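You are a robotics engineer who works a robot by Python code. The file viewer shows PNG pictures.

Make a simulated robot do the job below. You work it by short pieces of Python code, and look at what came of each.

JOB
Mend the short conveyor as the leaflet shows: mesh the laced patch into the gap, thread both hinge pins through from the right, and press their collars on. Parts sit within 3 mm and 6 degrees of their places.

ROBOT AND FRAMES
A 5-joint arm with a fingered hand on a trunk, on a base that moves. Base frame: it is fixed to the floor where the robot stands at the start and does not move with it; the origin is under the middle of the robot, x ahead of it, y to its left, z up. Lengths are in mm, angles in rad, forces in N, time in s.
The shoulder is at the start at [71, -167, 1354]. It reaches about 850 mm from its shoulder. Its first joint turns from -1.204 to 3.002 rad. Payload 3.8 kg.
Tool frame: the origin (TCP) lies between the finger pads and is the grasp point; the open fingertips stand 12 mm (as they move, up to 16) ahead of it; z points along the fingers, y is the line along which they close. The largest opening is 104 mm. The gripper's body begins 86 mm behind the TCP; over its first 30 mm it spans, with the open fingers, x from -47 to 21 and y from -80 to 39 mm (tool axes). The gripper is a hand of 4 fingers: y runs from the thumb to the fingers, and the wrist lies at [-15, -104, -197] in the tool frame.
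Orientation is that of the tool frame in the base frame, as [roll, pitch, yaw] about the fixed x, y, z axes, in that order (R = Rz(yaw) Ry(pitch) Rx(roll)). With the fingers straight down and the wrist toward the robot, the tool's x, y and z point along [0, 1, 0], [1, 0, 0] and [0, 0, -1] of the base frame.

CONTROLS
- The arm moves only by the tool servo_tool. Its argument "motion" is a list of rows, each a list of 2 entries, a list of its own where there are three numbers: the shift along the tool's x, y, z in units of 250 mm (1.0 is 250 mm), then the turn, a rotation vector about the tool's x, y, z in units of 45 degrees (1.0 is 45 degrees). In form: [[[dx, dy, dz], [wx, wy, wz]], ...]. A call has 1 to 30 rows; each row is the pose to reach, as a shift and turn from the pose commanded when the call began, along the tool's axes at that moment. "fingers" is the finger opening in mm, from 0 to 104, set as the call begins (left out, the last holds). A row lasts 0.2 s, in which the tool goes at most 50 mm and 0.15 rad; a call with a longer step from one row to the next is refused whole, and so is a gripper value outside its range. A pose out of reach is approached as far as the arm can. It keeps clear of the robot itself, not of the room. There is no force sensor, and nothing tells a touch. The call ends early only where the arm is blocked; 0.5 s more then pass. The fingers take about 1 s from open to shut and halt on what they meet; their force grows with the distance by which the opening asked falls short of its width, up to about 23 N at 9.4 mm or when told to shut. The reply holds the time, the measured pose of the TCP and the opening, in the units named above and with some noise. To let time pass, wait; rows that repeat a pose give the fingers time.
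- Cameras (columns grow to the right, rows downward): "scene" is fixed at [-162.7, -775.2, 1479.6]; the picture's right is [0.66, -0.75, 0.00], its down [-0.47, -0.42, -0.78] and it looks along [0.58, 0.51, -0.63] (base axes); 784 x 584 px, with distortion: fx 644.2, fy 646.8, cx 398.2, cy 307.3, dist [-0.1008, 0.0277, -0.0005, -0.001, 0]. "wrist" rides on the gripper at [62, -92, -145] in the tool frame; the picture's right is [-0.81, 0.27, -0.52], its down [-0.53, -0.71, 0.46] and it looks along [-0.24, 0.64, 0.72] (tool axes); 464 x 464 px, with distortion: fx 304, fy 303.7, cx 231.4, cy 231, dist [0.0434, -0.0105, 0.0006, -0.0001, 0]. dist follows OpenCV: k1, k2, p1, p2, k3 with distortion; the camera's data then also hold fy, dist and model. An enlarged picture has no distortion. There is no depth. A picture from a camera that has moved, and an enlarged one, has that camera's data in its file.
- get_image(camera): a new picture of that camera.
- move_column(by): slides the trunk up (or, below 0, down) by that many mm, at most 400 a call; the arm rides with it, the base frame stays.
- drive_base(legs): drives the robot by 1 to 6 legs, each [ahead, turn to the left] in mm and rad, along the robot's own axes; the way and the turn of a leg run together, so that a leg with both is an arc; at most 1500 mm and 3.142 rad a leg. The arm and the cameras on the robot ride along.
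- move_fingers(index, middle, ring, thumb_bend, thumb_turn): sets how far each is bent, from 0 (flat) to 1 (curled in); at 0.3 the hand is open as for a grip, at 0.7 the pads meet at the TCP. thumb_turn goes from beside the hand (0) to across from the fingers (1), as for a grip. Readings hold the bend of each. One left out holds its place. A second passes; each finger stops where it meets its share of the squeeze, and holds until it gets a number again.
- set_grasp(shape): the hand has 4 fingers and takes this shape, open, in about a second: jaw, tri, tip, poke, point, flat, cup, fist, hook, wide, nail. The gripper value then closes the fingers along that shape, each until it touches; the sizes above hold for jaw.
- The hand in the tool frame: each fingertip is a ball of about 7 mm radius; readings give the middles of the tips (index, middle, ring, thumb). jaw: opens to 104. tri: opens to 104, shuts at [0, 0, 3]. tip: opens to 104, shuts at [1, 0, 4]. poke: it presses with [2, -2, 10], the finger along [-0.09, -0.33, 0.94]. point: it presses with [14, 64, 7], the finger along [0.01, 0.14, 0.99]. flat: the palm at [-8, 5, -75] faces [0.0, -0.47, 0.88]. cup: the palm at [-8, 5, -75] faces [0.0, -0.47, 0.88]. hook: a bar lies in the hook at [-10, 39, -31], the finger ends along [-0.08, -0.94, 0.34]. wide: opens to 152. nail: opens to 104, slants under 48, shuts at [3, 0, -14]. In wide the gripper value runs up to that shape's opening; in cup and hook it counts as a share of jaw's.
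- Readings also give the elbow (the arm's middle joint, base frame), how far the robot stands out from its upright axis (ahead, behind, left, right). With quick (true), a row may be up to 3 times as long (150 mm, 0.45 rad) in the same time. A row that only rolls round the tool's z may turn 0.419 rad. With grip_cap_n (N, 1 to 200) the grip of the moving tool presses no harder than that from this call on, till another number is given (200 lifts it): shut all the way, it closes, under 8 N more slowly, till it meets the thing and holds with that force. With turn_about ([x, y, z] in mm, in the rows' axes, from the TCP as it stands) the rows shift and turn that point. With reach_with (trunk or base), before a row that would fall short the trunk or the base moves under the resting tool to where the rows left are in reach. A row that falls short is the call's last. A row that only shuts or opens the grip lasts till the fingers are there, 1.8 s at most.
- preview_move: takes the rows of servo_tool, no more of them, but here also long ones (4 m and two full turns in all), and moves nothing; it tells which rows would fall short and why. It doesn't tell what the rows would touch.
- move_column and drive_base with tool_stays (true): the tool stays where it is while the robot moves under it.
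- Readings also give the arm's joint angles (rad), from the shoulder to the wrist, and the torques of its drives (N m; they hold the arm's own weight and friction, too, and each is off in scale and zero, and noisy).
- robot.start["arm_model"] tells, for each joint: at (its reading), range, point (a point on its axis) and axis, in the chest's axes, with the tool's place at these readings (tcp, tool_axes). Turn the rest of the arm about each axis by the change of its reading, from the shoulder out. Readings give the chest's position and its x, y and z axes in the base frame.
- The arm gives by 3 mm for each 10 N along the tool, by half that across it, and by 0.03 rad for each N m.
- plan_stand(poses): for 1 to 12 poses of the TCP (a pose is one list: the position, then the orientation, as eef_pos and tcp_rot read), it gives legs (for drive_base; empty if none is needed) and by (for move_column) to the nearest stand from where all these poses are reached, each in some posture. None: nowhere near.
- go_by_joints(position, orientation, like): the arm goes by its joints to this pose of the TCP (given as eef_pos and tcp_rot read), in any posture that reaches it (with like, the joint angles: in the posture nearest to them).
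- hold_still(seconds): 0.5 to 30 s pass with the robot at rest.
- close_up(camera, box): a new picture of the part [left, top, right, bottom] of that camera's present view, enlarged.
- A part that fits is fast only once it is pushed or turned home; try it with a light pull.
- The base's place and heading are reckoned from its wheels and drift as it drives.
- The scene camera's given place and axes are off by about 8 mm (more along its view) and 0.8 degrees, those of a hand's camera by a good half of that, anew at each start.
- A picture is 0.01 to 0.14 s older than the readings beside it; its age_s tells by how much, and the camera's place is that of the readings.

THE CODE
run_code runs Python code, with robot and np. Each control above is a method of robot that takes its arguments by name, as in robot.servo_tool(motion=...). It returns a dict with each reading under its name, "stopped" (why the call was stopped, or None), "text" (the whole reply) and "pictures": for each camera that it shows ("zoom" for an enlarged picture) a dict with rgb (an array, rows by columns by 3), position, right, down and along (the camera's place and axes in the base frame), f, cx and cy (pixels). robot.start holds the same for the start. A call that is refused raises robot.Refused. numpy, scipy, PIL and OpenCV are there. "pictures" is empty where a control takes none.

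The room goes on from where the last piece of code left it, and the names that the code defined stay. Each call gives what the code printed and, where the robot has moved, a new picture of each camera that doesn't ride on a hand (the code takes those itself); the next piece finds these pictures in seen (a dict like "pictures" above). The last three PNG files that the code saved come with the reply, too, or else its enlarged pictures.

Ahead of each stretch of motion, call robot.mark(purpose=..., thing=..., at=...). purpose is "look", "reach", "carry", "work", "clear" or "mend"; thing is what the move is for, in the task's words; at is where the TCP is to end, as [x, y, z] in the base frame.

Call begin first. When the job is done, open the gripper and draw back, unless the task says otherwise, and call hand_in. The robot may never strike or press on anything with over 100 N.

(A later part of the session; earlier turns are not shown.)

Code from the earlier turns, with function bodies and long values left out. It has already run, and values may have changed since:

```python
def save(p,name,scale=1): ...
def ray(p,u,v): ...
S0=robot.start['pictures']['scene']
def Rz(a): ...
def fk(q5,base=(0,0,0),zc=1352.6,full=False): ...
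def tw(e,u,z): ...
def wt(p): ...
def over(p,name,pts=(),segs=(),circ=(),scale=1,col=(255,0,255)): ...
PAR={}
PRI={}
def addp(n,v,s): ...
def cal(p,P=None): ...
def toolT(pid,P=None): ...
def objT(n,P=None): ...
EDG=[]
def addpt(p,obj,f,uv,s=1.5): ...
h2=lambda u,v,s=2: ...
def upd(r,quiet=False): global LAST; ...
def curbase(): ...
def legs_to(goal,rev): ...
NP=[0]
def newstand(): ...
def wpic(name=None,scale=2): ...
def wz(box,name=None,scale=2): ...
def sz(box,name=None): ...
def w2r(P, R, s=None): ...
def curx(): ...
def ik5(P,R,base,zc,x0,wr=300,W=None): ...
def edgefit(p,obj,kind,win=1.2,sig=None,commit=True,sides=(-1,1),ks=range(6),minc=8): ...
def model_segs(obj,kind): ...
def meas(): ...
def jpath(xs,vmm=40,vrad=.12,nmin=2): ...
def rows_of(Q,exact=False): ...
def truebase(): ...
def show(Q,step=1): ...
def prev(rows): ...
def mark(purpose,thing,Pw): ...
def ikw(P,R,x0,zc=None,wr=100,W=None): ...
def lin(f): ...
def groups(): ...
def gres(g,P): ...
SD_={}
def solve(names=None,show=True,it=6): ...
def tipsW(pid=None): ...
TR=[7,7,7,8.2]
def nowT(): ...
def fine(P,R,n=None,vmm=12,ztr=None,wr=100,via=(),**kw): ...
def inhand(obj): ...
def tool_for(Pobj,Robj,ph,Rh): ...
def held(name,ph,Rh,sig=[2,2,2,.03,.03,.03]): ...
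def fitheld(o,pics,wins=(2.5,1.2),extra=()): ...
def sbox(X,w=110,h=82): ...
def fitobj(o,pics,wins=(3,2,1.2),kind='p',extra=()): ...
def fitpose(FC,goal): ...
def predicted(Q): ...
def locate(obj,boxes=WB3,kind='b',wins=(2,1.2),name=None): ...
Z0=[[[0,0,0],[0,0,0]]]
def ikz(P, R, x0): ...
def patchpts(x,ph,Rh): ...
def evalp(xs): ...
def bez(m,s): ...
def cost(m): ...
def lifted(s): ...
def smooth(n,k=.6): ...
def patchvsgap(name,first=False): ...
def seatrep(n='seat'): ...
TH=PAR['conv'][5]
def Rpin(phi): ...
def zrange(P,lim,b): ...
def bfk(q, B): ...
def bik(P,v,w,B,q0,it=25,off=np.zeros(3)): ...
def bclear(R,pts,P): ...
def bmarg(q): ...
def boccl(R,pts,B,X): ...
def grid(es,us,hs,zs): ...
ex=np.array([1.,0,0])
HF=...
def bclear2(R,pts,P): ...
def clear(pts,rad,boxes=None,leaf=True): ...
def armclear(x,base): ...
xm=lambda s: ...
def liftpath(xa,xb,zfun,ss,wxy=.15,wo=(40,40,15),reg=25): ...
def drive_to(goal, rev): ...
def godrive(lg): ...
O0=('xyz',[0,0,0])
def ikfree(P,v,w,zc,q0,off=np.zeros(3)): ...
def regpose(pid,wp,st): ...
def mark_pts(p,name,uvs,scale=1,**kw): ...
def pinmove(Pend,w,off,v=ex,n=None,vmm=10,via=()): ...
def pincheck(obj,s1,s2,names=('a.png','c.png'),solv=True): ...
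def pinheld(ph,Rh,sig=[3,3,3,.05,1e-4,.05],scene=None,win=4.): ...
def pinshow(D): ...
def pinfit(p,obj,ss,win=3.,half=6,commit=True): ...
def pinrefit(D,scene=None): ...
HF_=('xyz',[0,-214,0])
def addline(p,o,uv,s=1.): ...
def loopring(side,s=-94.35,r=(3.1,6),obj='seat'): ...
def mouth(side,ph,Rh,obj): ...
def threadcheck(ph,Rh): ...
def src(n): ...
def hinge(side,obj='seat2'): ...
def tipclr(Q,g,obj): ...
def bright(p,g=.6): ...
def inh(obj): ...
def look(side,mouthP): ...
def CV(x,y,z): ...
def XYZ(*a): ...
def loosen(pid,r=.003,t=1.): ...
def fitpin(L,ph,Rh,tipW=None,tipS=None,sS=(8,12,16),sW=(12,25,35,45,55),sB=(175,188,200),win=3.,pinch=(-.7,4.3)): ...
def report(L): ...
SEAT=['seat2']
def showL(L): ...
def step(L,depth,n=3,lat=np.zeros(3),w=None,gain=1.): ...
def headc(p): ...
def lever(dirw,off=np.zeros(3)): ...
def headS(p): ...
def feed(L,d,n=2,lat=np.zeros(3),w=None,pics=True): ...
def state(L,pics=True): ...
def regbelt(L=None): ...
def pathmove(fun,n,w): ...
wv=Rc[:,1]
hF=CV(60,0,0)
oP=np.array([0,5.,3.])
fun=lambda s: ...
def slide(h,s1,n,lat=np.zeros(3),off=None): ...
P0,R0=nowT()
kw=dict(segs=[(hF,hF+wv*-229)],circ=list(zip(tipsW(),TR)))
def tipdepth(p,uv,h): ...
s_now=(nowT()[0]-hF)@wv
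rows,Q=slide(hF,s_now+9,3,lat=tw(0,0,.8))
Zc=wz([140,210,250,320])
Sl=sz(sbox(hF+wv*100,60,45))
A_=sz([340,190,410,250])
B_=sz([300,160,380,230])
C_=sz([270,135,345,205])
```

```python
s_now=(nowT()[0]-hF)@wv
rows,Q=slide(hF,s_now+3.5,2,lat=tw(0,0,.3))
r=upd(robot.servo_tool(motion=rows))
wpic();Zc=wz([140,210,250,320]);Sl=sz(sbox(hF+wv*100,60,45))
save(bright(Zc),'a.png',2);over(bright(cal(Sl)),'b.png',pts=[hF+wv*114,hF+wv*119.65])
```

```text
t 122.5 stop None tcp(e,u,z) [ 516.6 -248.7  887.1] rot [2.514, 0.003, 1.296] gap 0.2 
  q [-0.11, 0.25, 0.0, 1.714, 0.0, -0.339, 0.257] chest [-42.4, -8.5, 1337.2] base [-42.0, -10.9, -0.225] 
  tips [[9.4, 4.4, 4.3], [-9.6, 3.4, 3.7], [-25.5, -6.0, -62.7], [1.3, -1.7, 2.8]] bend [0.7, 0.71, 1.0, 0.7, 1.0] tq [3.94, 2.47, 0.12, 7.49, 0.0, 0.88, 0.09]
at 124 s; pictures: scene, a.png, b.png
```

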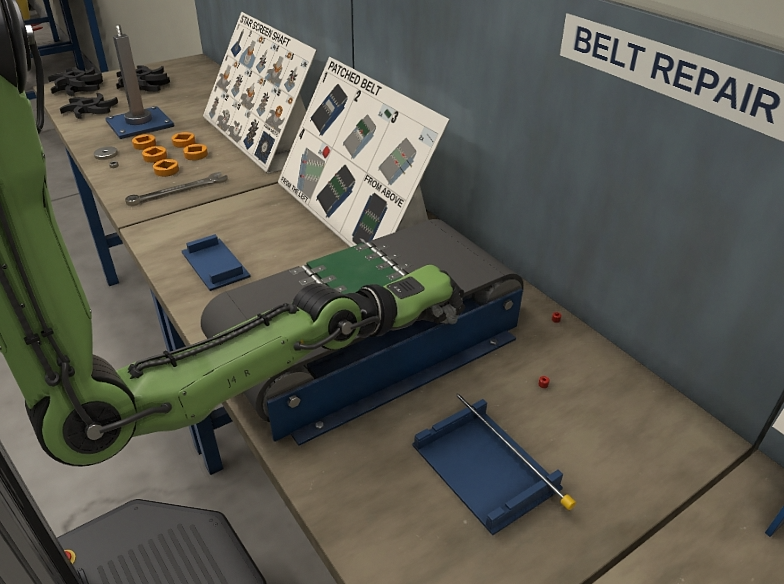

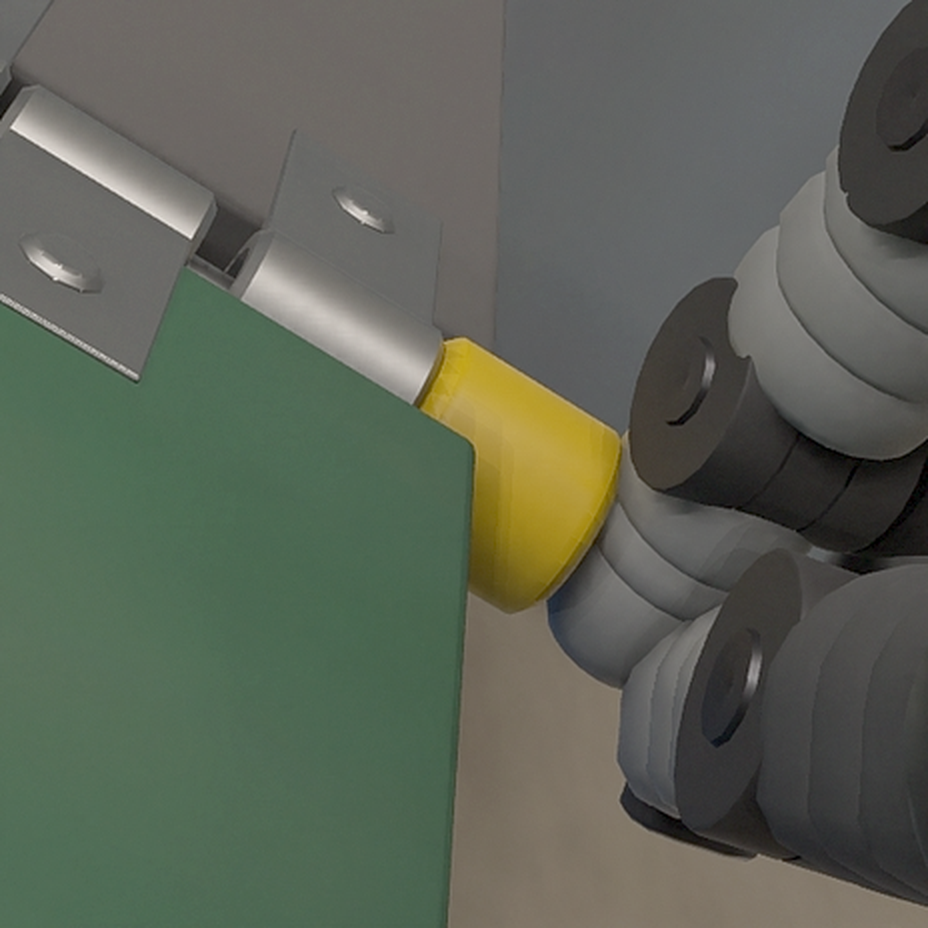

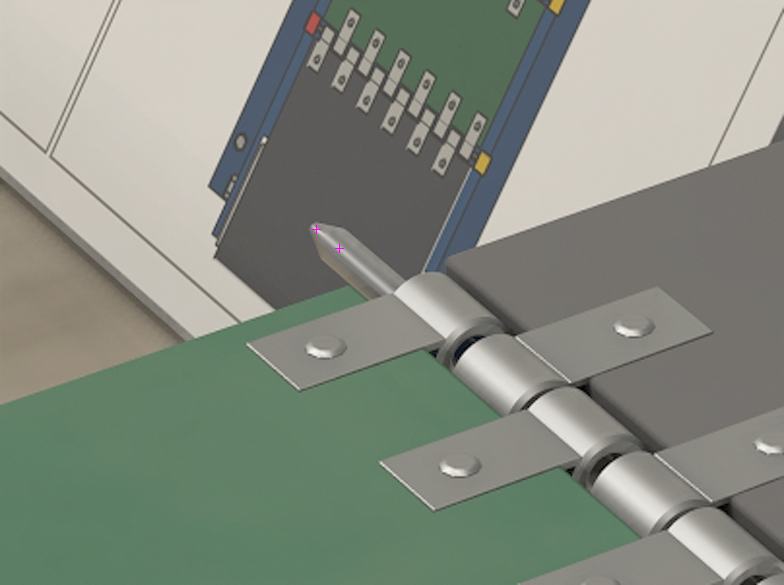

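```python
print(HF)
SC=cal(S0)['position']
def los(pid,X):
    P,R=toolT(pid);d=SC-X;d/=np.linalg.norm(d);return R.T@(X-P),R.T@d
for pid,s_ in ((42,102),(43,102),(39,122-72),(41,122-55),(35,119)):
    P,R=toolT(pid);o,d=los(pid,P+R@[s_,0,4]);print(pid,o.round(),d.round(3),[(o+d*(z-o[2])/d[2]).round()[:2] for z in(-60,-90,-120,-150)])
tB,RB=objT('pinB0');wB=RB[:,1];hN=CV(-60,0,0);tb=truebase();print(wt(tB),wt(wB),wt([tb[0],tb[1],0]),np.degrees(tb[2]-TH))
def evalstand(b,zc):
    B=np.array([[*b,zc]]);out=[]
    q,err,R,pts,p=bik(tB-wB*122,ex,wB,B,np.array([0,.7,1.3,0.,.7]),it=30,off=np.array([0,-.3,4]));z=wt(R[0][:,2]);out.append('pick err %.1f phi %.0f m %.2f clr %.0f'%(err[0],np.degrees(np.arctan2(z[0],-z[2])),bmarg(q)[0],bclear2(R,pts,p)[0]))
    for s in(-219,-121):
        q,err,R,pts,p=bik(hN+wv*s,ex,wv,B,np.array([-.1,.5,1.6,-.2,.5]),it=30,off=np.array([0,-.3,4]));z=wt(R[0][:,2])
        X=hN-wv*94;d=R[0].T@(SC-X);o=R[0].T@(X-p[0])
        out.append('| %d err %.1f phi %.0f m %.2f clr %.0f'%(s,err[0],np.degrees(np.arctan2(z[0],-z[2])),bmarg(q)[0],bclear2(R,pts,p)[0])+(' at z-90 %s occl %.0f'%((o+d*(-90-o[2])/d[2]).round()[:2],boccl(R,pts,B,X)[0]) if s<-200 else ''))
    return ' '.join(out)
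for back,turn in((0,0),(0,-5),(0,-10),(60,0),(100,0),(60,-5)):
    for zc in(1200,1260,1337,1400):
        b=(tb[0]-back*np.cos(tb[2]),tb[1]-back*np.sin(tb[2]),tb[2]+np.radians(turn));print(back,turn,zc,evalstand(b,zc))
```

```text
[[   8.    22.   -10.     8.5]
 [  10.    33.   -28.     9.5]
 [  12.    28.   -63.    13. ]
 [ -10.    28.   -25.     9.5]
 [ -28.    28.   -28.     9.5]
 [ -28.     5.   -28.     8.5]
 [ -10.    28.   -63.    13. ]
 [ -32.    28.   -65.    13. ]
 [   0.   -27.   -16.    11. ]
 [   0.   -38.   -50.    13. ]
 [   0.   -45.   -85.    18. ]
 [ -12.     0.   -95.    34. ]
 [ -15.   -35.  -120.    34. ]
 [ -15.   -70.  -152.    42. ]
 [  62.   -92.  -145.    25. ]]
42 [102.   0.   4.] [-0.617 -0.017 -0.787] [array([52., -1.]), array([28., -2.]), array([ 5., -3.]), array([-19.,  -3.])]
43 [102.   0.   4.] [-0.628 -0.024 -0.778] [array([50., -2.]), array([26., -3.]), array([ 2., -4.]), array([-22.,  -5.])]
39 [50. -0.  4.] [-0.274  0.226 -0.935] [array([31., 15.]), array([22., 23.]), array([14., 30.]), array([ 5., 37.])]
41 [67. -0.  4.] [-0.431  0.062 -0.9  ] [array([36.,  4.]), array([22.,  7.]), array([8., 9.]), array([-7., 11.])]
35 [119.   0.   4.] [-0.709 -0.152 -0.689] [array([ 53., -14.]), array([ 22., -21.]), array([ -9., -27.]), array([-40., -34.])]
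[ 493.265 -308.856  805.22 ] [ 0.     1.    -0.001] [-37.523 -19.185   0.   ] 2.8283633574624805
0 0 1200 pick err 0.0 phi 34 m 0.84 clr -12 | -219 err 19.0 phi 22 m 0.16 clr 78 at z-90 [ 29. -20.] occl -14 | -121 err 0.0 phi 29 m 0.04 clr 9
0 0 1260 pick err 0.0 phi 37 m 0.93 clr -14 | -219 err 0.0 phi 21 m 0.31 clr 82 at z-90 [ 43. -17.] occl -4 | -121 err 0.0 phi 26 m 0.19 clr 9
0 0 1337 pick err 0.0 phi 46 m 0.62 clr -19 | -219 err 0.0 phi 23 m 0.54 clr 81 at z-90 [ 44. -14.] occl -1 | -121 err 0.0 phi 24 m 0.42 clr 9
0 0 1400 pick err 44.1 phi 56 m 0.05 clr 2 | -219 err 0.0 phi 25 m 0.74 clr 80 at z-90 [ 44. -10.] occl 2 | -121 err 0.0 phi 23 m 0.64 clr 9
0 -5 1200 pick err 0.0 phi 45 m 0.95 clr -19 | -219 err 0.0 phi 29 m 0.21 clr 73 at z-90 [45. -4.] occl 8 | -121 err 0.0 phi 38 m 0.11 clr 9
0 -5 1260 pick err 0.0 phi 52 m 0.94 clr -22 | -219 err 0.0 phi 30 m 0.36 clr 71 at z-90 [45. -2.] occl 10 | -121 err 0.0 phi 37 m 0.29 clr 9
0 -5 1337 pick err 39.1 phi 53 m 0.74 clr -3 | -219 err 0.0 phi 33 m 0.62 clr 66 at z-90 [45.  2.] occl 15 | -121 err 0.0 phi 40 m 0.58 clr 9
0 -5 1400 pick err 80.7 phi 50 m 0.71 clr 26 | -219 err 0.0 phi 38 m 0.80 clr 58 at z-90 [44. 10.] occl 23 | -121 err 0.0 phi 48 m 0.54 clr 7
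0 -10 1200 pick err 0.0 phi 66 m 0.89 clr -47 | -219 err 0.0 phi 40 m 0.28 clr 53 at z-90 [44. 14.] occl 29 | -121 err 53.5 phi 121 m 0.00 clr -172
0 -10 1260 pick err 35.4 phi 81 m 0.37 clr -89 | -219 err 0.0 phi 43 m 0.47 clr 49 at z-90 [43. 19.] occl 33 | -121 err 37.3 phi 112 m -0.08 clr -135
0 -10 1337 pick err 88.2 phi 68 m 0.69 clr -6 | -219 err 0.0 phi 53 m 0.78 clr 36 at z-90 [39. 36.] occl 51 | -121 err 35.6 phi 108 m -0.02 clr -86
0 -10 1400 pick err 116.1 phi 56 m 0.71 clr 46 | -219 err 20.8 phi 81 m 0.35 clr -5 at z-90 [-25. 112.] occl 88 | -121 err 45.7 phi 94 m 0.00 clr -61
60 0 1200 pick err 0.0 phi 46 m 1.08 clr -19 | -219 err 0.0 phi 31 m 0.33 clr 69 at z-90 [45. -1.] occl 12 | -121 err 0.0 phi 35 m 0.21 clr 9
60 0 1260 pick err 0.0 phi 50 m 0.81 clr -21 | -219 err 0.0 phi 31 m 0.48 clr 69 at z-90 [45. -0.] occl 12 | -121 err 0.0 phi 32 m 0.36 clr 9
60 0 1337 pick err 35.8 phi 63 m 0.04 clr -16 | -219 err 0.0 phi 32 m 0.72 clr 68 at z-90 [45.  0.] occl 13 | -121 err 0.0 phi 30 m 0.59 clr 9
60 0 1400 pick err 77.3 phi 60 m -0.04 clr 22 | -219 err 0.0 phi 34 m 0.87 clr 65 at z-90 [45.  3.] occl 16 | -121 err 0.0 phi 29 m 0.62 clr 9
100 0 1200 pick err 0.0 phi 54 m 0.88 clr -24 | -219 err 0.0 phi 38 m 0.45 clr 57 at z-90 [44. 11.] occl 24 | -121 err 0.0 phi 39 m 0.34 clr 9
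100 0 1260 pick err 16.7 phi 71 m -0.03 clr -60 | -219 err 0.0 phi 37 m 0.61 clr 59 at z-90 [44.  9.] occl 23 | -121 err 0.0 phi 36 m 0.49 clr 9
100 0 1337 pick err 61.5 phi 65 m -0.01 clr -11 | -219 err 0.0 phi 38 m 0.86 clr 58 at z-90 [44. 10.] occl 23 | -121 err 0.0 phi 34 m 0.64 clr 9
100 0 1400 pick err 95.2 phi 60 m 0.02 clr 31 | -219 err 0.0 phi 39 m 0.81 clr 55 at z-90 [44. 13.] occl 27 | -121 err 0.0 phi 33 m 0.60 clr 9
60 -5 1200 pick err 0.0 phi 61 m 0.88 clr -28 | -219 err 0.0 phi 41 m 0.39 clr 52 at z-90 [44. 15.] occl 30 | -121 err 0.0 phi 48 m 0.33 clr 7
60 -5 1260 pick err 21.1 phi 58 m 0.77 clr -17 | -219 err 0.0 phi 41 m 0.56 clr 52 at z-90 [44. 16.] occl 30 | -121 err 0.0 phi 49 m 0.52 clr 7
60 -5 1337 pick err 63.5 phi 64 m 0.43 clr -1 | -219 err 0.0 phi 44 m 0.83 clr 47 at z-90 [43. 21.] occl 36 | -121 err 0.0 phi 56 m 0.53 clr -10
60 -5 1400 pick err 107.1 phi 68 m 0.02 clr 17 | -219 err 0.0 phi 51 m 0.73 clr 38 at z-90 [40. 33.] occl 48 | -121 err 2.1 phi 71 m 0.48 clr -46
at 124 s; pictures: none, as the robot has not moved
```

```python
SG=123.;PgB=tB-wB*SG;x0=curx();ZC=1250.
xh,e,Rh_,Ph_=ikfree(PgB,ex,wB,ZC,[0,.7,1.3,0,.7],off=np.array([0,-.3,23.]));xg,e,Rg_,Pg_=ikfree(PgB,ex,wB,ZC,xh,off=np.array([0,-.3,3.7]))
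print(xh.round(2),wt(Ph_).round(),wt(Rg_[:,2]).round(2))
T=np.array([[0,-17,3.3],[0,-33,-16]])@Rg_.T+Pg_;print('thumb low',T[:,2]-[8.2,11])
xa=np.r_[xh[:5],x0[5]];Pa,Ra=fk(xa[:5],truebase(),xa[5])
P0,R0=nowT()
rows,Q=pathmove(lambda s:(P0+(Pa-P0)*s,np.zeros(3)),8,wB);show(Q,2);print(prev(rows),xa.round(2))
mark('reach','second hinge pin',Pg_)
r=upd(robot.servo_tool(motion=rows,fingers=17,grip_cap_n=7))
r=upd(robot.move_column(by=ZC-x0[5]))
wpic();Za=wz([0,100,160,260]);Zc=wz([120,190,270,340]);Zh=wz([260,280,380,400]);St=sz(sbox(tB-wB*25,70,52));Sh=sz(sbox(tB-wB*200,70,52))
kw=dict(pts=[tB,tB-wB*214,tB-wB*229.3])
over(bright(cal(Za)),'a.png',scale=1.5,**kw);over(bright(cal(Zh)),'b.png',scale=1.5,**kw);over(bright(cal(Zc)),'c.png',scale=1.5,segs=[(tB,tB-wB*229)],circ=list(zip(tipsW(),TR)))
```

```text
[  -0.3     0.85    1.59   -0.09    0.87 1250.  ] [ 481. -432.  825.] [ 0.6 -0.  -0.8]
thumb low [787.43  790.524]
[  -0.13    0.3     1.71   -0.31    0.3  1337.2 ] [ 519. -252.  890.] z [ 0.6 -0.  -0.8] x [ 0.  1. -0.] clr 26
[  -0.17    0.46    1.7    -0.24    0.47 1337.2 ] [ 508. -304.  896.] z [ 0.61 -0.   -0.79] x [ 0.  1. -0.] clr 42
[  -0.23    0.65    1.67   -0.18    0.67 1337.2 ] [ 495. -366.  903.] z [ 0.59 -0.   -0.81] x [0. 1. 0.] clr 81
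[  -0.28    0.81    1.61   -0.11    0.83 1337.2 ] [ 484. -417.  910.] z [ 0.56 -0.   -0.83] x [0. 1. 0.] clr 89
[  -0.29    0.85    1.59   -0.08    0.87 1337.2 ] [ 481. -432.  912.] z [ 0.56 -0.   -0.83] x [0. 1. 0.] clr 91
every row is in reach [  -0.3     0.85    1.59   -0.09    0.87 1337.2 ]
t 128.3 stop None tcp(e,u,z) [ 471.5 -440.9  910.2] rot [2.55, -0.002, 1.297] gap 15.6 
  q [-0.295, 0.848, 0.0, 1.587, 0.0, -0.075, 0.866] chest [-42.4, -8.6, 1337.2] base [-42.0, -10.9, -0.225] 
  tips [[8.1, 16.9, 3.8], [-7.9, 14.6, 3.7], [-25.6, -6.7, -54.5], [0.4, -17.3, 3.5]] bend [0.63, 0.64, 0.95, 0.65, 1.0] tq [3.15, 8.68, 0.19, 4.49, 0.03, 0.5, 0.03]
t 129.9 stop None tcp(e,u,z) [ 471.  -441.1  824. ] rot [2.549, -0.002, 1.298] gap 15.6 
  q [-0.295, 0.846, 0.0, 1.585, 0.0, -0.073, 0.864] chest [-41.2, -8.2, 1253.1] base [-42.0, -10.9, -0.225] 
  tips [[8.1, 16.9, 3.8], [-7.9, 14.6, 3.7], [-25.6, -6.7, -54.5], [0.4, -17.3, 3.5]] bend [0.63, 0.64, 0.95, 0.65, 1.0] tq [2.71, 8.75, 0.17, 4.04, 0.0, 0.59, 0.02]
at 130 s; pictures: scene, a.png, b.png, c.png
```

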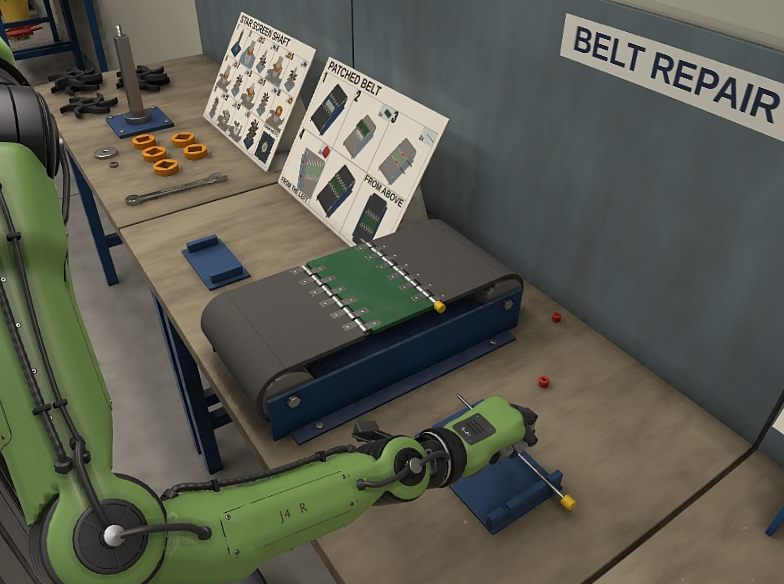

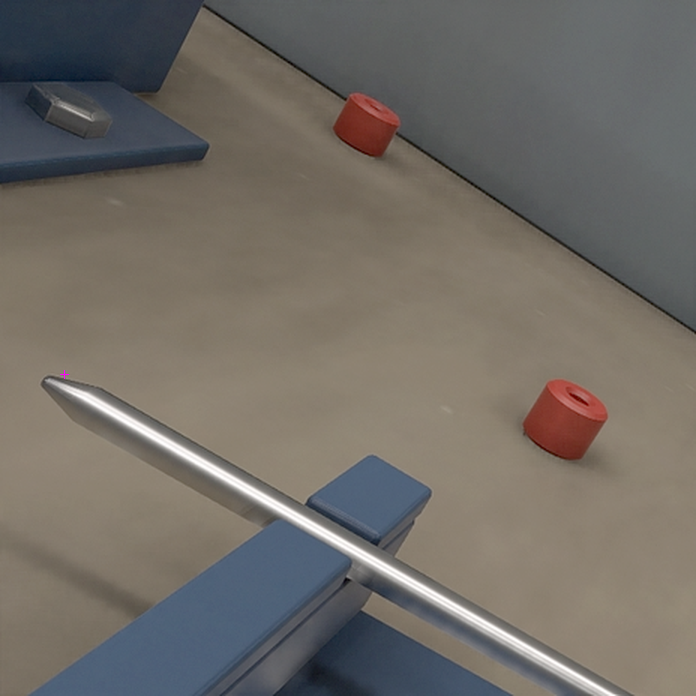

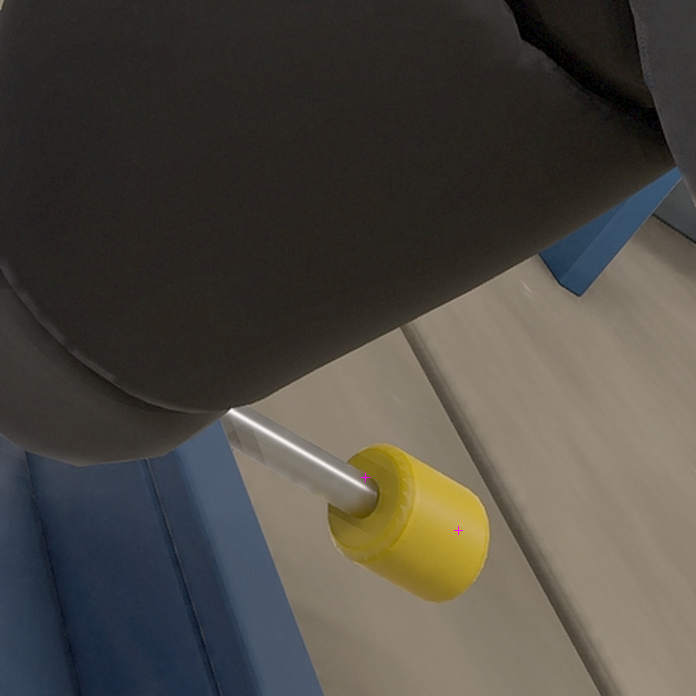

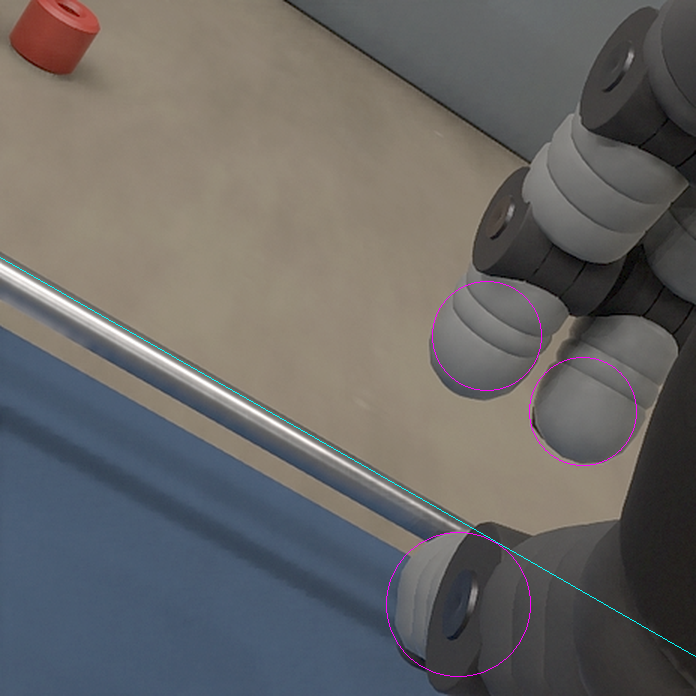

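```python
pid=NP[0];loosen(pid,.004,1.2)
addpt(Za,'pinB0',O0,h2(46,381,1.5),1.);addpt(Zh,'pinB0',HF_,h2(366,498,1.5),1.5)
addpt(Za,'col1',O0,h2(581,397,1.5),2.);addpt(Za,'col2',O0,h2(375,104,1.5),2.)
solve(['pn%d'%pid],show=False)
for w_ in (2,1.):
    o1=pinfit(Za,'pinB0',[12,20,50,60],w_);o2=pinfit(Zc,'pinB0',[70,80,90,100],w_);o3=pinfit(St,'pinB0',[10,16],w_,half=3);o4=pinfit(Sh,'pinB0',[168,203],w_,half=4)
    solve(['pinB0','pn%d'%pid,'col1','col2'],show=['pinB0','pn%d'%pid,'col1','col2'])
tB,RB=objT('pinB0');wB=RB[:,1];print(wt(tB),wt(wB));inh('pinB0')
kw=dict(pts=[tB,tB-wB*214,tB-wB*229.3]);mark_pts(bright(St),'a.png',[a[1] for a in o3],**kw);mark_pts(bright(Sh),'b.png',[a[1] for a in o4],**kw);mark_pts(bright(Za),'c.png',[a[1] for a in o1],1.5,pts=[tB,PAR['col1'][:3],PAR['col2'][:3]])
```

```text
12:-0.0 20:-0.0 50:0.0 | 70:-0.0 80:-0.1 90:-0.1 100:-0.1 | 10:0.0 16:0.0 | 168:0.1 203:-0.0 | rms 0.64 n 80 max 2.8
pinB0 [399.282, -423.5328, 805.0368, -0.0013, -0.0, -0.2564] +- [0.118, 0.077, 0.125, 0.001, 0.0, 0.001]
pn53 [-0.0025, -0.0002, -0.0007, 2.4503, -0.8073, 0.3577] +- [0.002, 0.002, 0.002, 0.432, 0.503, 0.463]
col1 [521.9512, -498.382, 792.9255, 0.0, 0.0, 0.0] +- [0.362, 0.151, 0.221, 0.0, 0.0, 0.0]
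col2 [673.6086, -433.523, 792.1796, 0.0, 0.0, 0.0] +- [0.629, 0.148, 0.259, 0.0, 0.0, 0.0]
12:-0.0 20:0.0 50:0.1 | 70:-0.0 80:-0.0 90:-0.0 100:-0.0 | 10:0.1 16:0.0 | 168:0.1 203:-0.0 | rms 0.64 n 80 max 2.8
pinB0 [399.2793, -423.5323, 805.0364, -0.0013, -0.0, -0.2564] +- [0.118, 0.077, 0.125, 0.001, 0.0, 0.001]
pn53 [-0.0024, -0.0003, -0.0007, 2.4446, -0.8084, 0.3555] +- [0.002, 0.002, 0.002, 0.432, 0.503, 0.463]
col1 [521.9506, -498.3817, 792.9261, 0.0, 0.0, 0.0] +- [0.362, 0.151, 0.221, 0.0, 0.0, 0.0]
col2 [673.6079, -433.5272, 792.1826, 0.0, 0.0, 0.0] +- [0.63, 0.148, 0.26, 0.0, 0.0, 0.0]
[ 493.356 -308.875  805.036] [ 0.001  1.    -0.001]
in hand dir [ 1. -0. -0.] at x=0 [ 0.   -0.07 22.17] s 123.0
at 130 s; pictures: a.png, b.png, c.png
```

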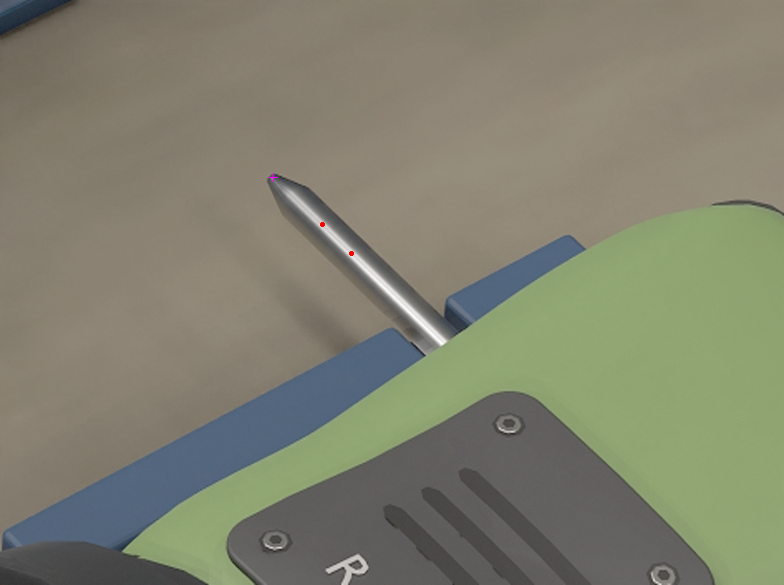

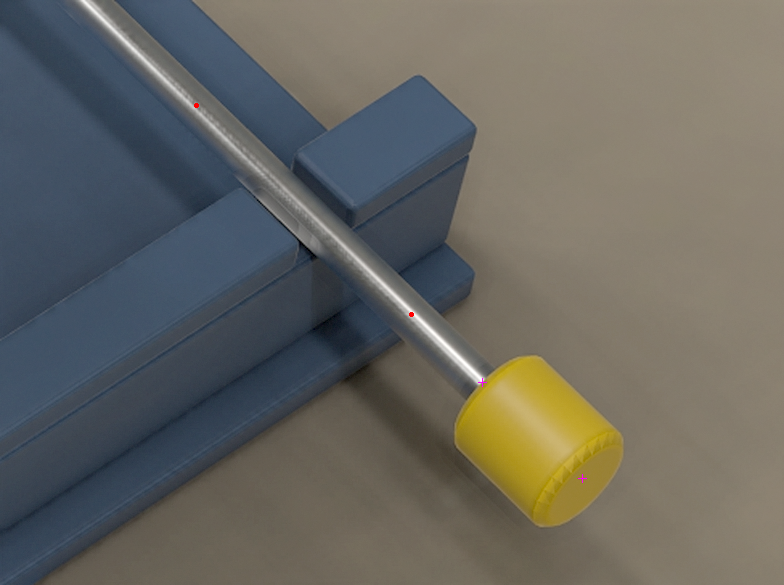

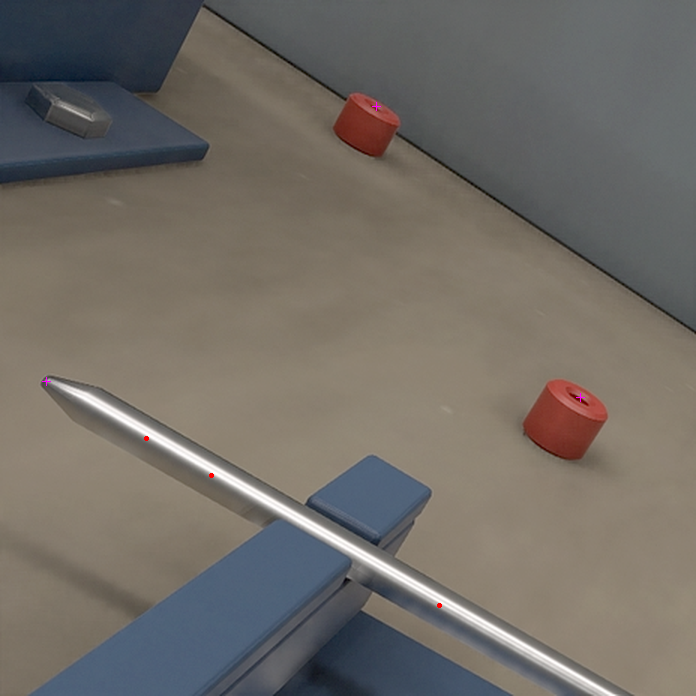

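```python
PgB=tB-wB*123
rows,Q=pinmove(PgB,wB,np.array([0,-.6,3.6]),n=3)
r=upd(robot.servo_tool(motion=rows))
wpic();pid=NP[0];loosen(pid,.004,1.5);PAR['pn%d'%pid][3:]=PRI['pn%d'%pid][3:]=PAR['pn%d'%(pid-1)][3:]*.7
Za=wz([0,100,160,260]);Zc=wz([120,190,270,340]);Zh=wz([260,280,380,400])
for w_ in (2.5,1):
    o1=pinfit(Za,'pinB0',[12,20,50,60],w_);o2=pinfit(Zc,'pinB0',[70,80,90,100],w_);solve(['pn%d'%pid],show=['pn%d'%pid])
inh('pinB0');T=tipsW();kw=dict(pts=[tB,tB-wB*214,PAR['col1'][:3],PAR['col2'][:3]])
mark_pts(bright(Za),'a.png',[a[1] for a in o1],1.5,**kw);mark_pts(bright(Zc),'b.png',[a[1] for a in o2],2,circ=list(zip(T,TR)));over(cal(Zh),'c.png',scale=1.5,**kw)
```

```text
n 3 end [  -0.23    0.77    1.48    0.03    0.78 1253.1 ] marg 0.87 z [ 0.6  0.  -0.8]
t 131.3 stop None tcp(e,u,z) [ 482.7 -442.2  807.3] rot [2.498, -0.007, 1.294] gap 15.6 
  q [-0.232, 0.764, 0.0, 1.478, 0.0, 0.023, 0.784] chest [-41.1, -8.4, 1253.1] base [-42.0, -10.9, -0.225] 
  tips [[8.1, 16.9, 3.8], [-7.9, 14.6, 3.7], [-25.6, -6.7, -54.5], [0.4, -17.3, 3.5]] bend [0.63, 0.64, 0.95, 0.65, 1.0] tq [2.99, 9.24, 0.13, 4.91, 0.0, 0.55, 0.07]
12:1.3 20:1.3 50:1.2 60:1.2 | 70:1.2 80:1.1 90:1.1 100:1.0 | rms 0.15 n 8 max 0.2
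pn54 [-0.0021, 0.0018, 0.001, 1.3488, -0.4647, -0.6609] +- [0.003, 0.004, 0.004, 1.412, 1.493, 0.8]
12:0.1 20:0.0 50:0.0 60:0.0 | 70:-0.0 80:-0.0 90:-0.0 100:-0.0 | rms 0.18 n 8 max 0.3
pn54 [-0.0021, 0.0018, 0.0011, 1.3489, -0.4647, -0.6608] +- [0.003, 0.004, 0.004, 1.412, 1.493, 0.8]
in hand dir [ 1.    -0.005  0.003] at x=0 [ 0.   -0.73  2.46] s 123.0
at 131 s; pictures: scene, a.png, b.png, c.png
```

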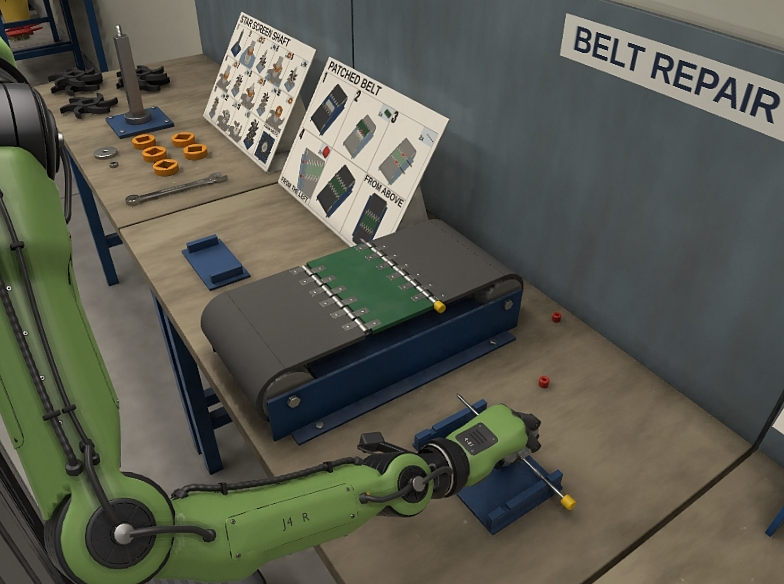

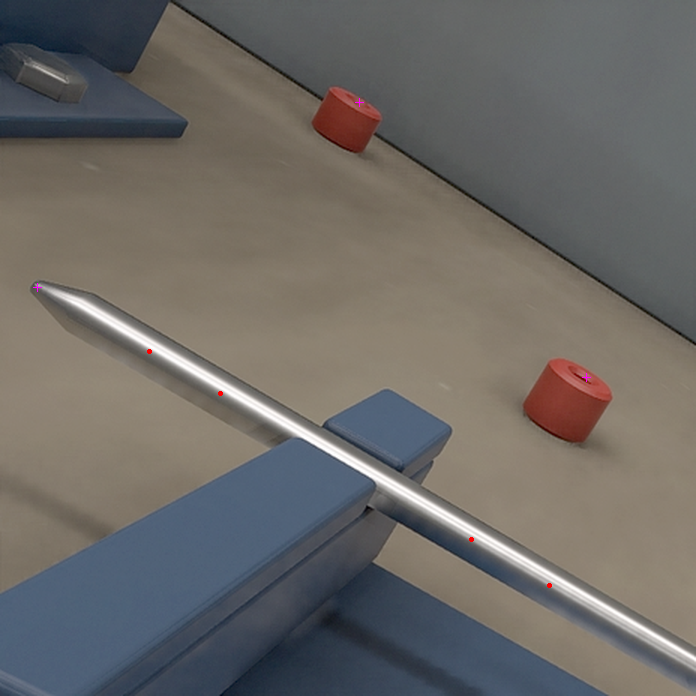

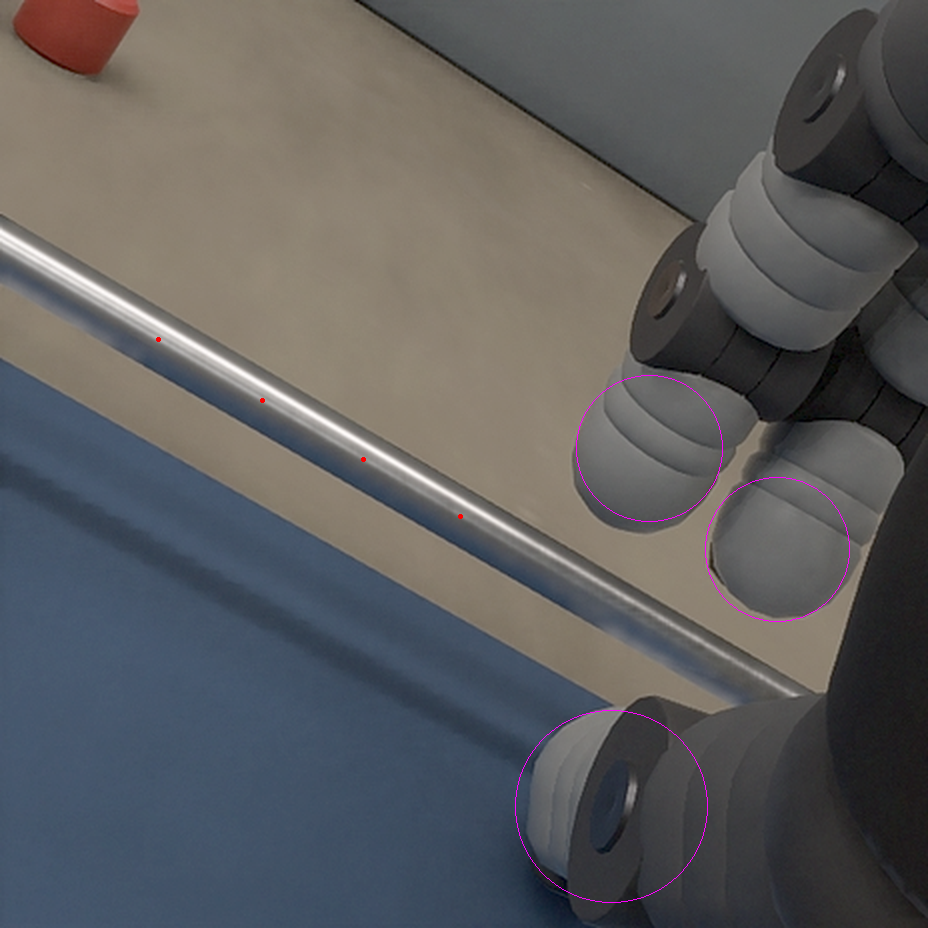

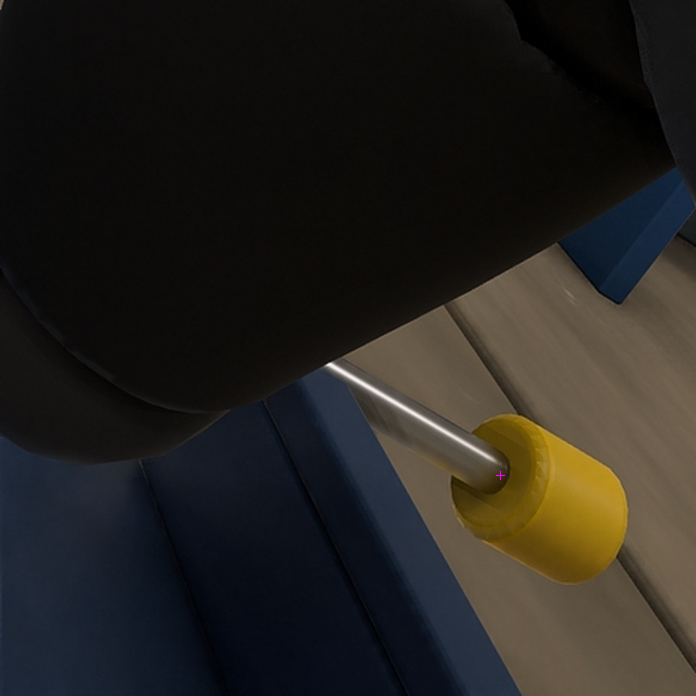

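```python
addpt(Za,'pinB0',O0,h2(35,286,1.5),1.);addpt(Zh,'pinB0',HF_,h2(491,473,1.5),1.5);solve(['pn%d'%pid],show=False);ph,Rh=inh('pinB0')
r=upd(robot.servo_tool(motion=Z0,fingers=2,grip_cap_n=7))
wpic();pid=NP[0];PAR['pn%d'%pid][3:]=PRI['pn%d'%pid][3:]=PAR['pn%d'%(pid-1)][3:]
Zc=wz([120,190,270,340]);Zh=wz([260,280,380,400]);Za=wz([0,100,160,260])
save(bright(Zc),'a.png',1.5);save(bright(Za),'b.png',1.5);save(Zh,'c.png',1.5)
# look at the near hinge's loops
M1=sz(sbox(hN-wv*70,70,52));M1b=sz(sbox(hN+wv*40,100,75))
```

```text
in hand dir [ 1.    -0.005  0.002] at x=0 [ 0.   -0.44  3.09] s 123.5
t 132.4 stop None tcp(e,u,z) [ 482.8 -442.2  807.4] rot [2.498, -0.007, 1.293] gap 0.0 
  q [-0.232, 0.764, 0.0, 1.478, 0.0, 0.023, 0.784] chest [-41.1, -8.5, 1253.0] base [-42.0, -10.9, -0.225] 
  tips [[9.3, 8.0, 3.8], [-9.5, 7.9, 4.9], [-24.4, -6.7, -57.0], [-0.1, -8.5, 3.2]] bend [0.68, 0.69, 0.96, 0.7, 1.0] tq [2.82, 8.47, 0.11, 4.36, 0.01, 0.6, 0.01]
at 132 s; pictures: scene, a.png, b.png, c.png
```

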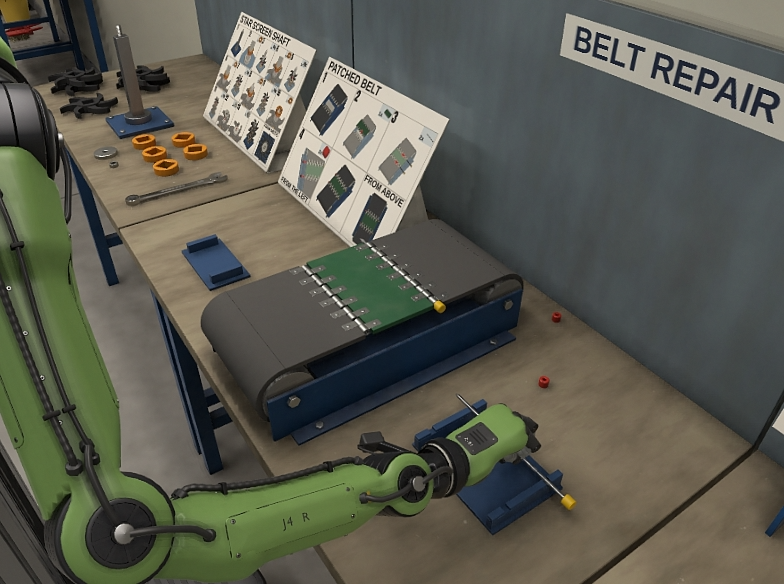

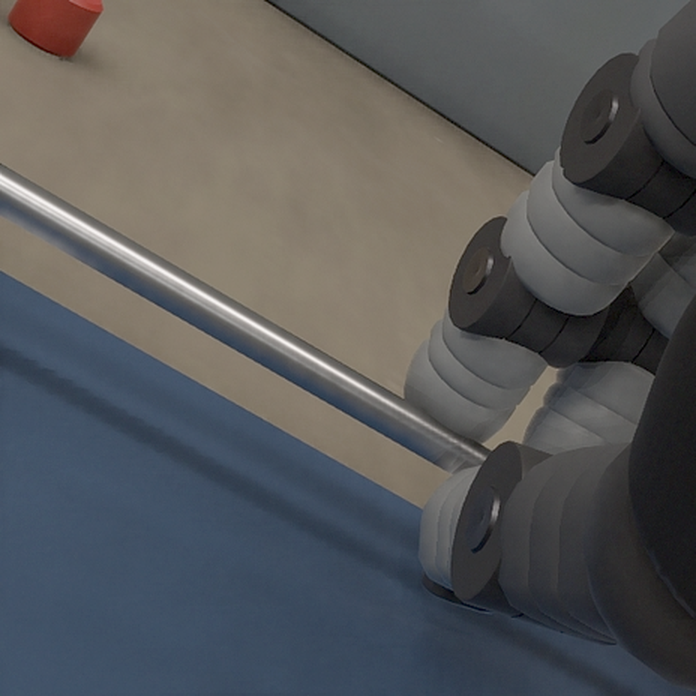

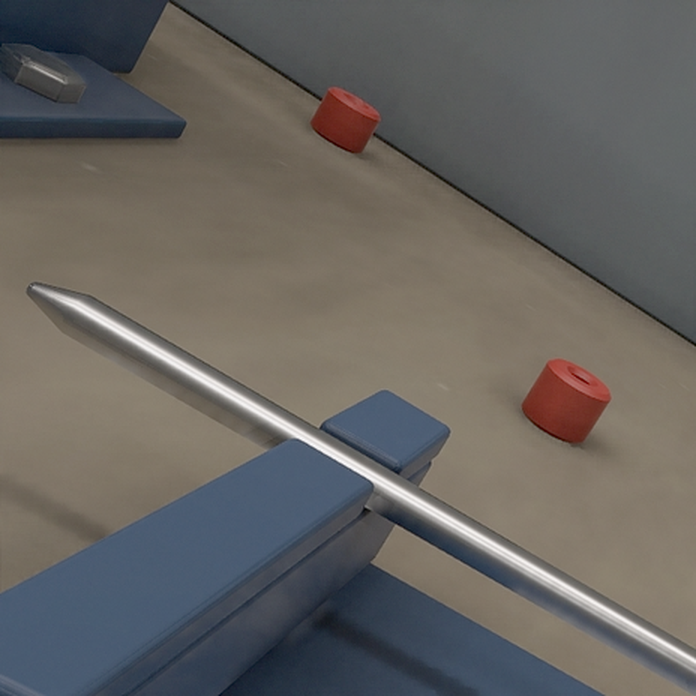

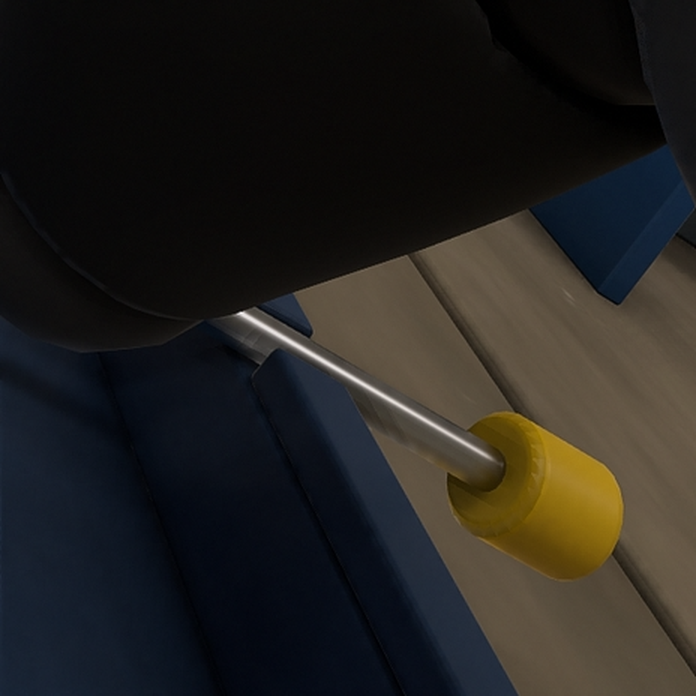

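```python
addp('seat3',PAR['seat2'].copy(),[2,2,.5,.003,.003,.02])
ZS=[M1,M1b,sz(sbox(hF-wv*60,70,52)),sz(sbox(hF+wv*50,90,67))]
for w in (2,1.2):
    EDG[:]=[e for e in EDG if e[1]!='seat3'];print([len(edgefit(z,'seat3','p',win=w)) for z in ZS]);solve(['seat3'],show=False)
SEAT[0]='seat3'
for o in('conv','seat2','seat3'):
    t_,R_=objT(o);print(o,wt(t_).round(2),[wt(t_+R_@[-60,s,0]).round(2) for s in(-94.35,94.35)],[wt(t_+R_@[60,s,0]).round(2) for s in(-94.35,94.35)],SD_[o].round(3))
cpin=np.array([0,-.3,3.3]);P0,R0=nowT();A=P0+R0@cpin
Bp=tw(500,-240-123.5,888)
rows,Q=pinmove(Bp,wv,cpin,n=10,via=[A+tw(0,1,16),A+tw(1,10,40)])
for i in range(len(Q)):
    P,R=predicted(Q[:i+1]);print(wt(P+R@(cpin+ex*123.5)).round(1),round(armclear(Q[i],truebase())),end=' ')
print(prev(rows))
mark('carry','second hinge pin',hN-wv*230)
r=upd(robot.servo_tool(motion=rows))
wpic();Zc=wz([120,190,270,340]);Zh=wz([270,290,370,390]);Za=wz([0,100,160,260])
save(bright(Zc),'a.png',1.5);save(bright(Za),'b.png',1.5);over(bright(cal(M1)),'c.png',segs=model_segs('seat3','p')+loopring(-1,obj='seat3'))
```

```text
[6, 17, 8, 15]
[6, 17, 9, 15]
conv [ 468.17 -113.21  887.92] [array([ 408.11, -207.52,  887.91]), array([408.23, -18.82, 887.91])] [array([ 528.11, -207.59,  887.92]), array([528.23, -18.89, 887.92])] [0.453 0.419 0.196 0.    0.    0.002]
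seat2 [ 467.96 -111.63  887.81] [array([ 407.23, -205.51,  887.88]), array([408.69, -16.81, 888.03])] [array([ 527.22, -206.44,  887.59]), array([528.69, -17.74, 887.74])] [0.165 0.136 0.152 0.001 0.001 0.001]
seat3 [ 468.23 -111.58  887.81] [array([ 407.58, -205.51,  887.86]), array([408.89, -16.82, 887.84])] [array([ 527.57, -206.35,  887.77]), array([528.89, -17.65, 887.75])] [0.398 0.377 0.396 0.001 0.001 0.001]
n 10 end [  -0.27    0.84    1.9    -0.39    0.85 1253.  ] marg 0.62 z [ 0.58  0.   -0.82]
[ 494.2 -308.4  812.4] -6 [ 494.1 -307.7  822.1] 4 [ 494.6 -303.4  833.5] 15 [ 495.1 -298.1  846.2] 29 [ 496.1 -286.2  854.7] 37 [ 497.1 -274.3  863.3] 46 [ 498.1 -263.1  871.4] 54 [ 498.9 -253.2  878.5] 61 [ 499.6 -245.3  884.2] 67 [ 500.1 -240.   888. ] 71 every row is in reach
t 135.6 stop None tcp(e,u,z) [ 491.3 -373.   889. ] rot [2.523, 0.002, 1.299] gap 0.0 
  q [-0.265, 0.829, 0.0, 1.888, 0.0, -0.38, 0.841] chest [-41.1, -8.4, 1253.1] base [-42.0, -10.9, -0.225] 
  tips [[8.8, 6.5, 4.7], [-8.0, 8.4, 3.6], [-25.7, -5.4, -66.4], [0.7, -7.8, 3.8]] bend [0.69, 0.69, 1.0, 0.7, 1.0] tq [3.36, 7.97, 0.14, 4.72, 0.01, 0.65, 0.1]
at 136 s; pictures: scene, a.png, b.png, c.png
```

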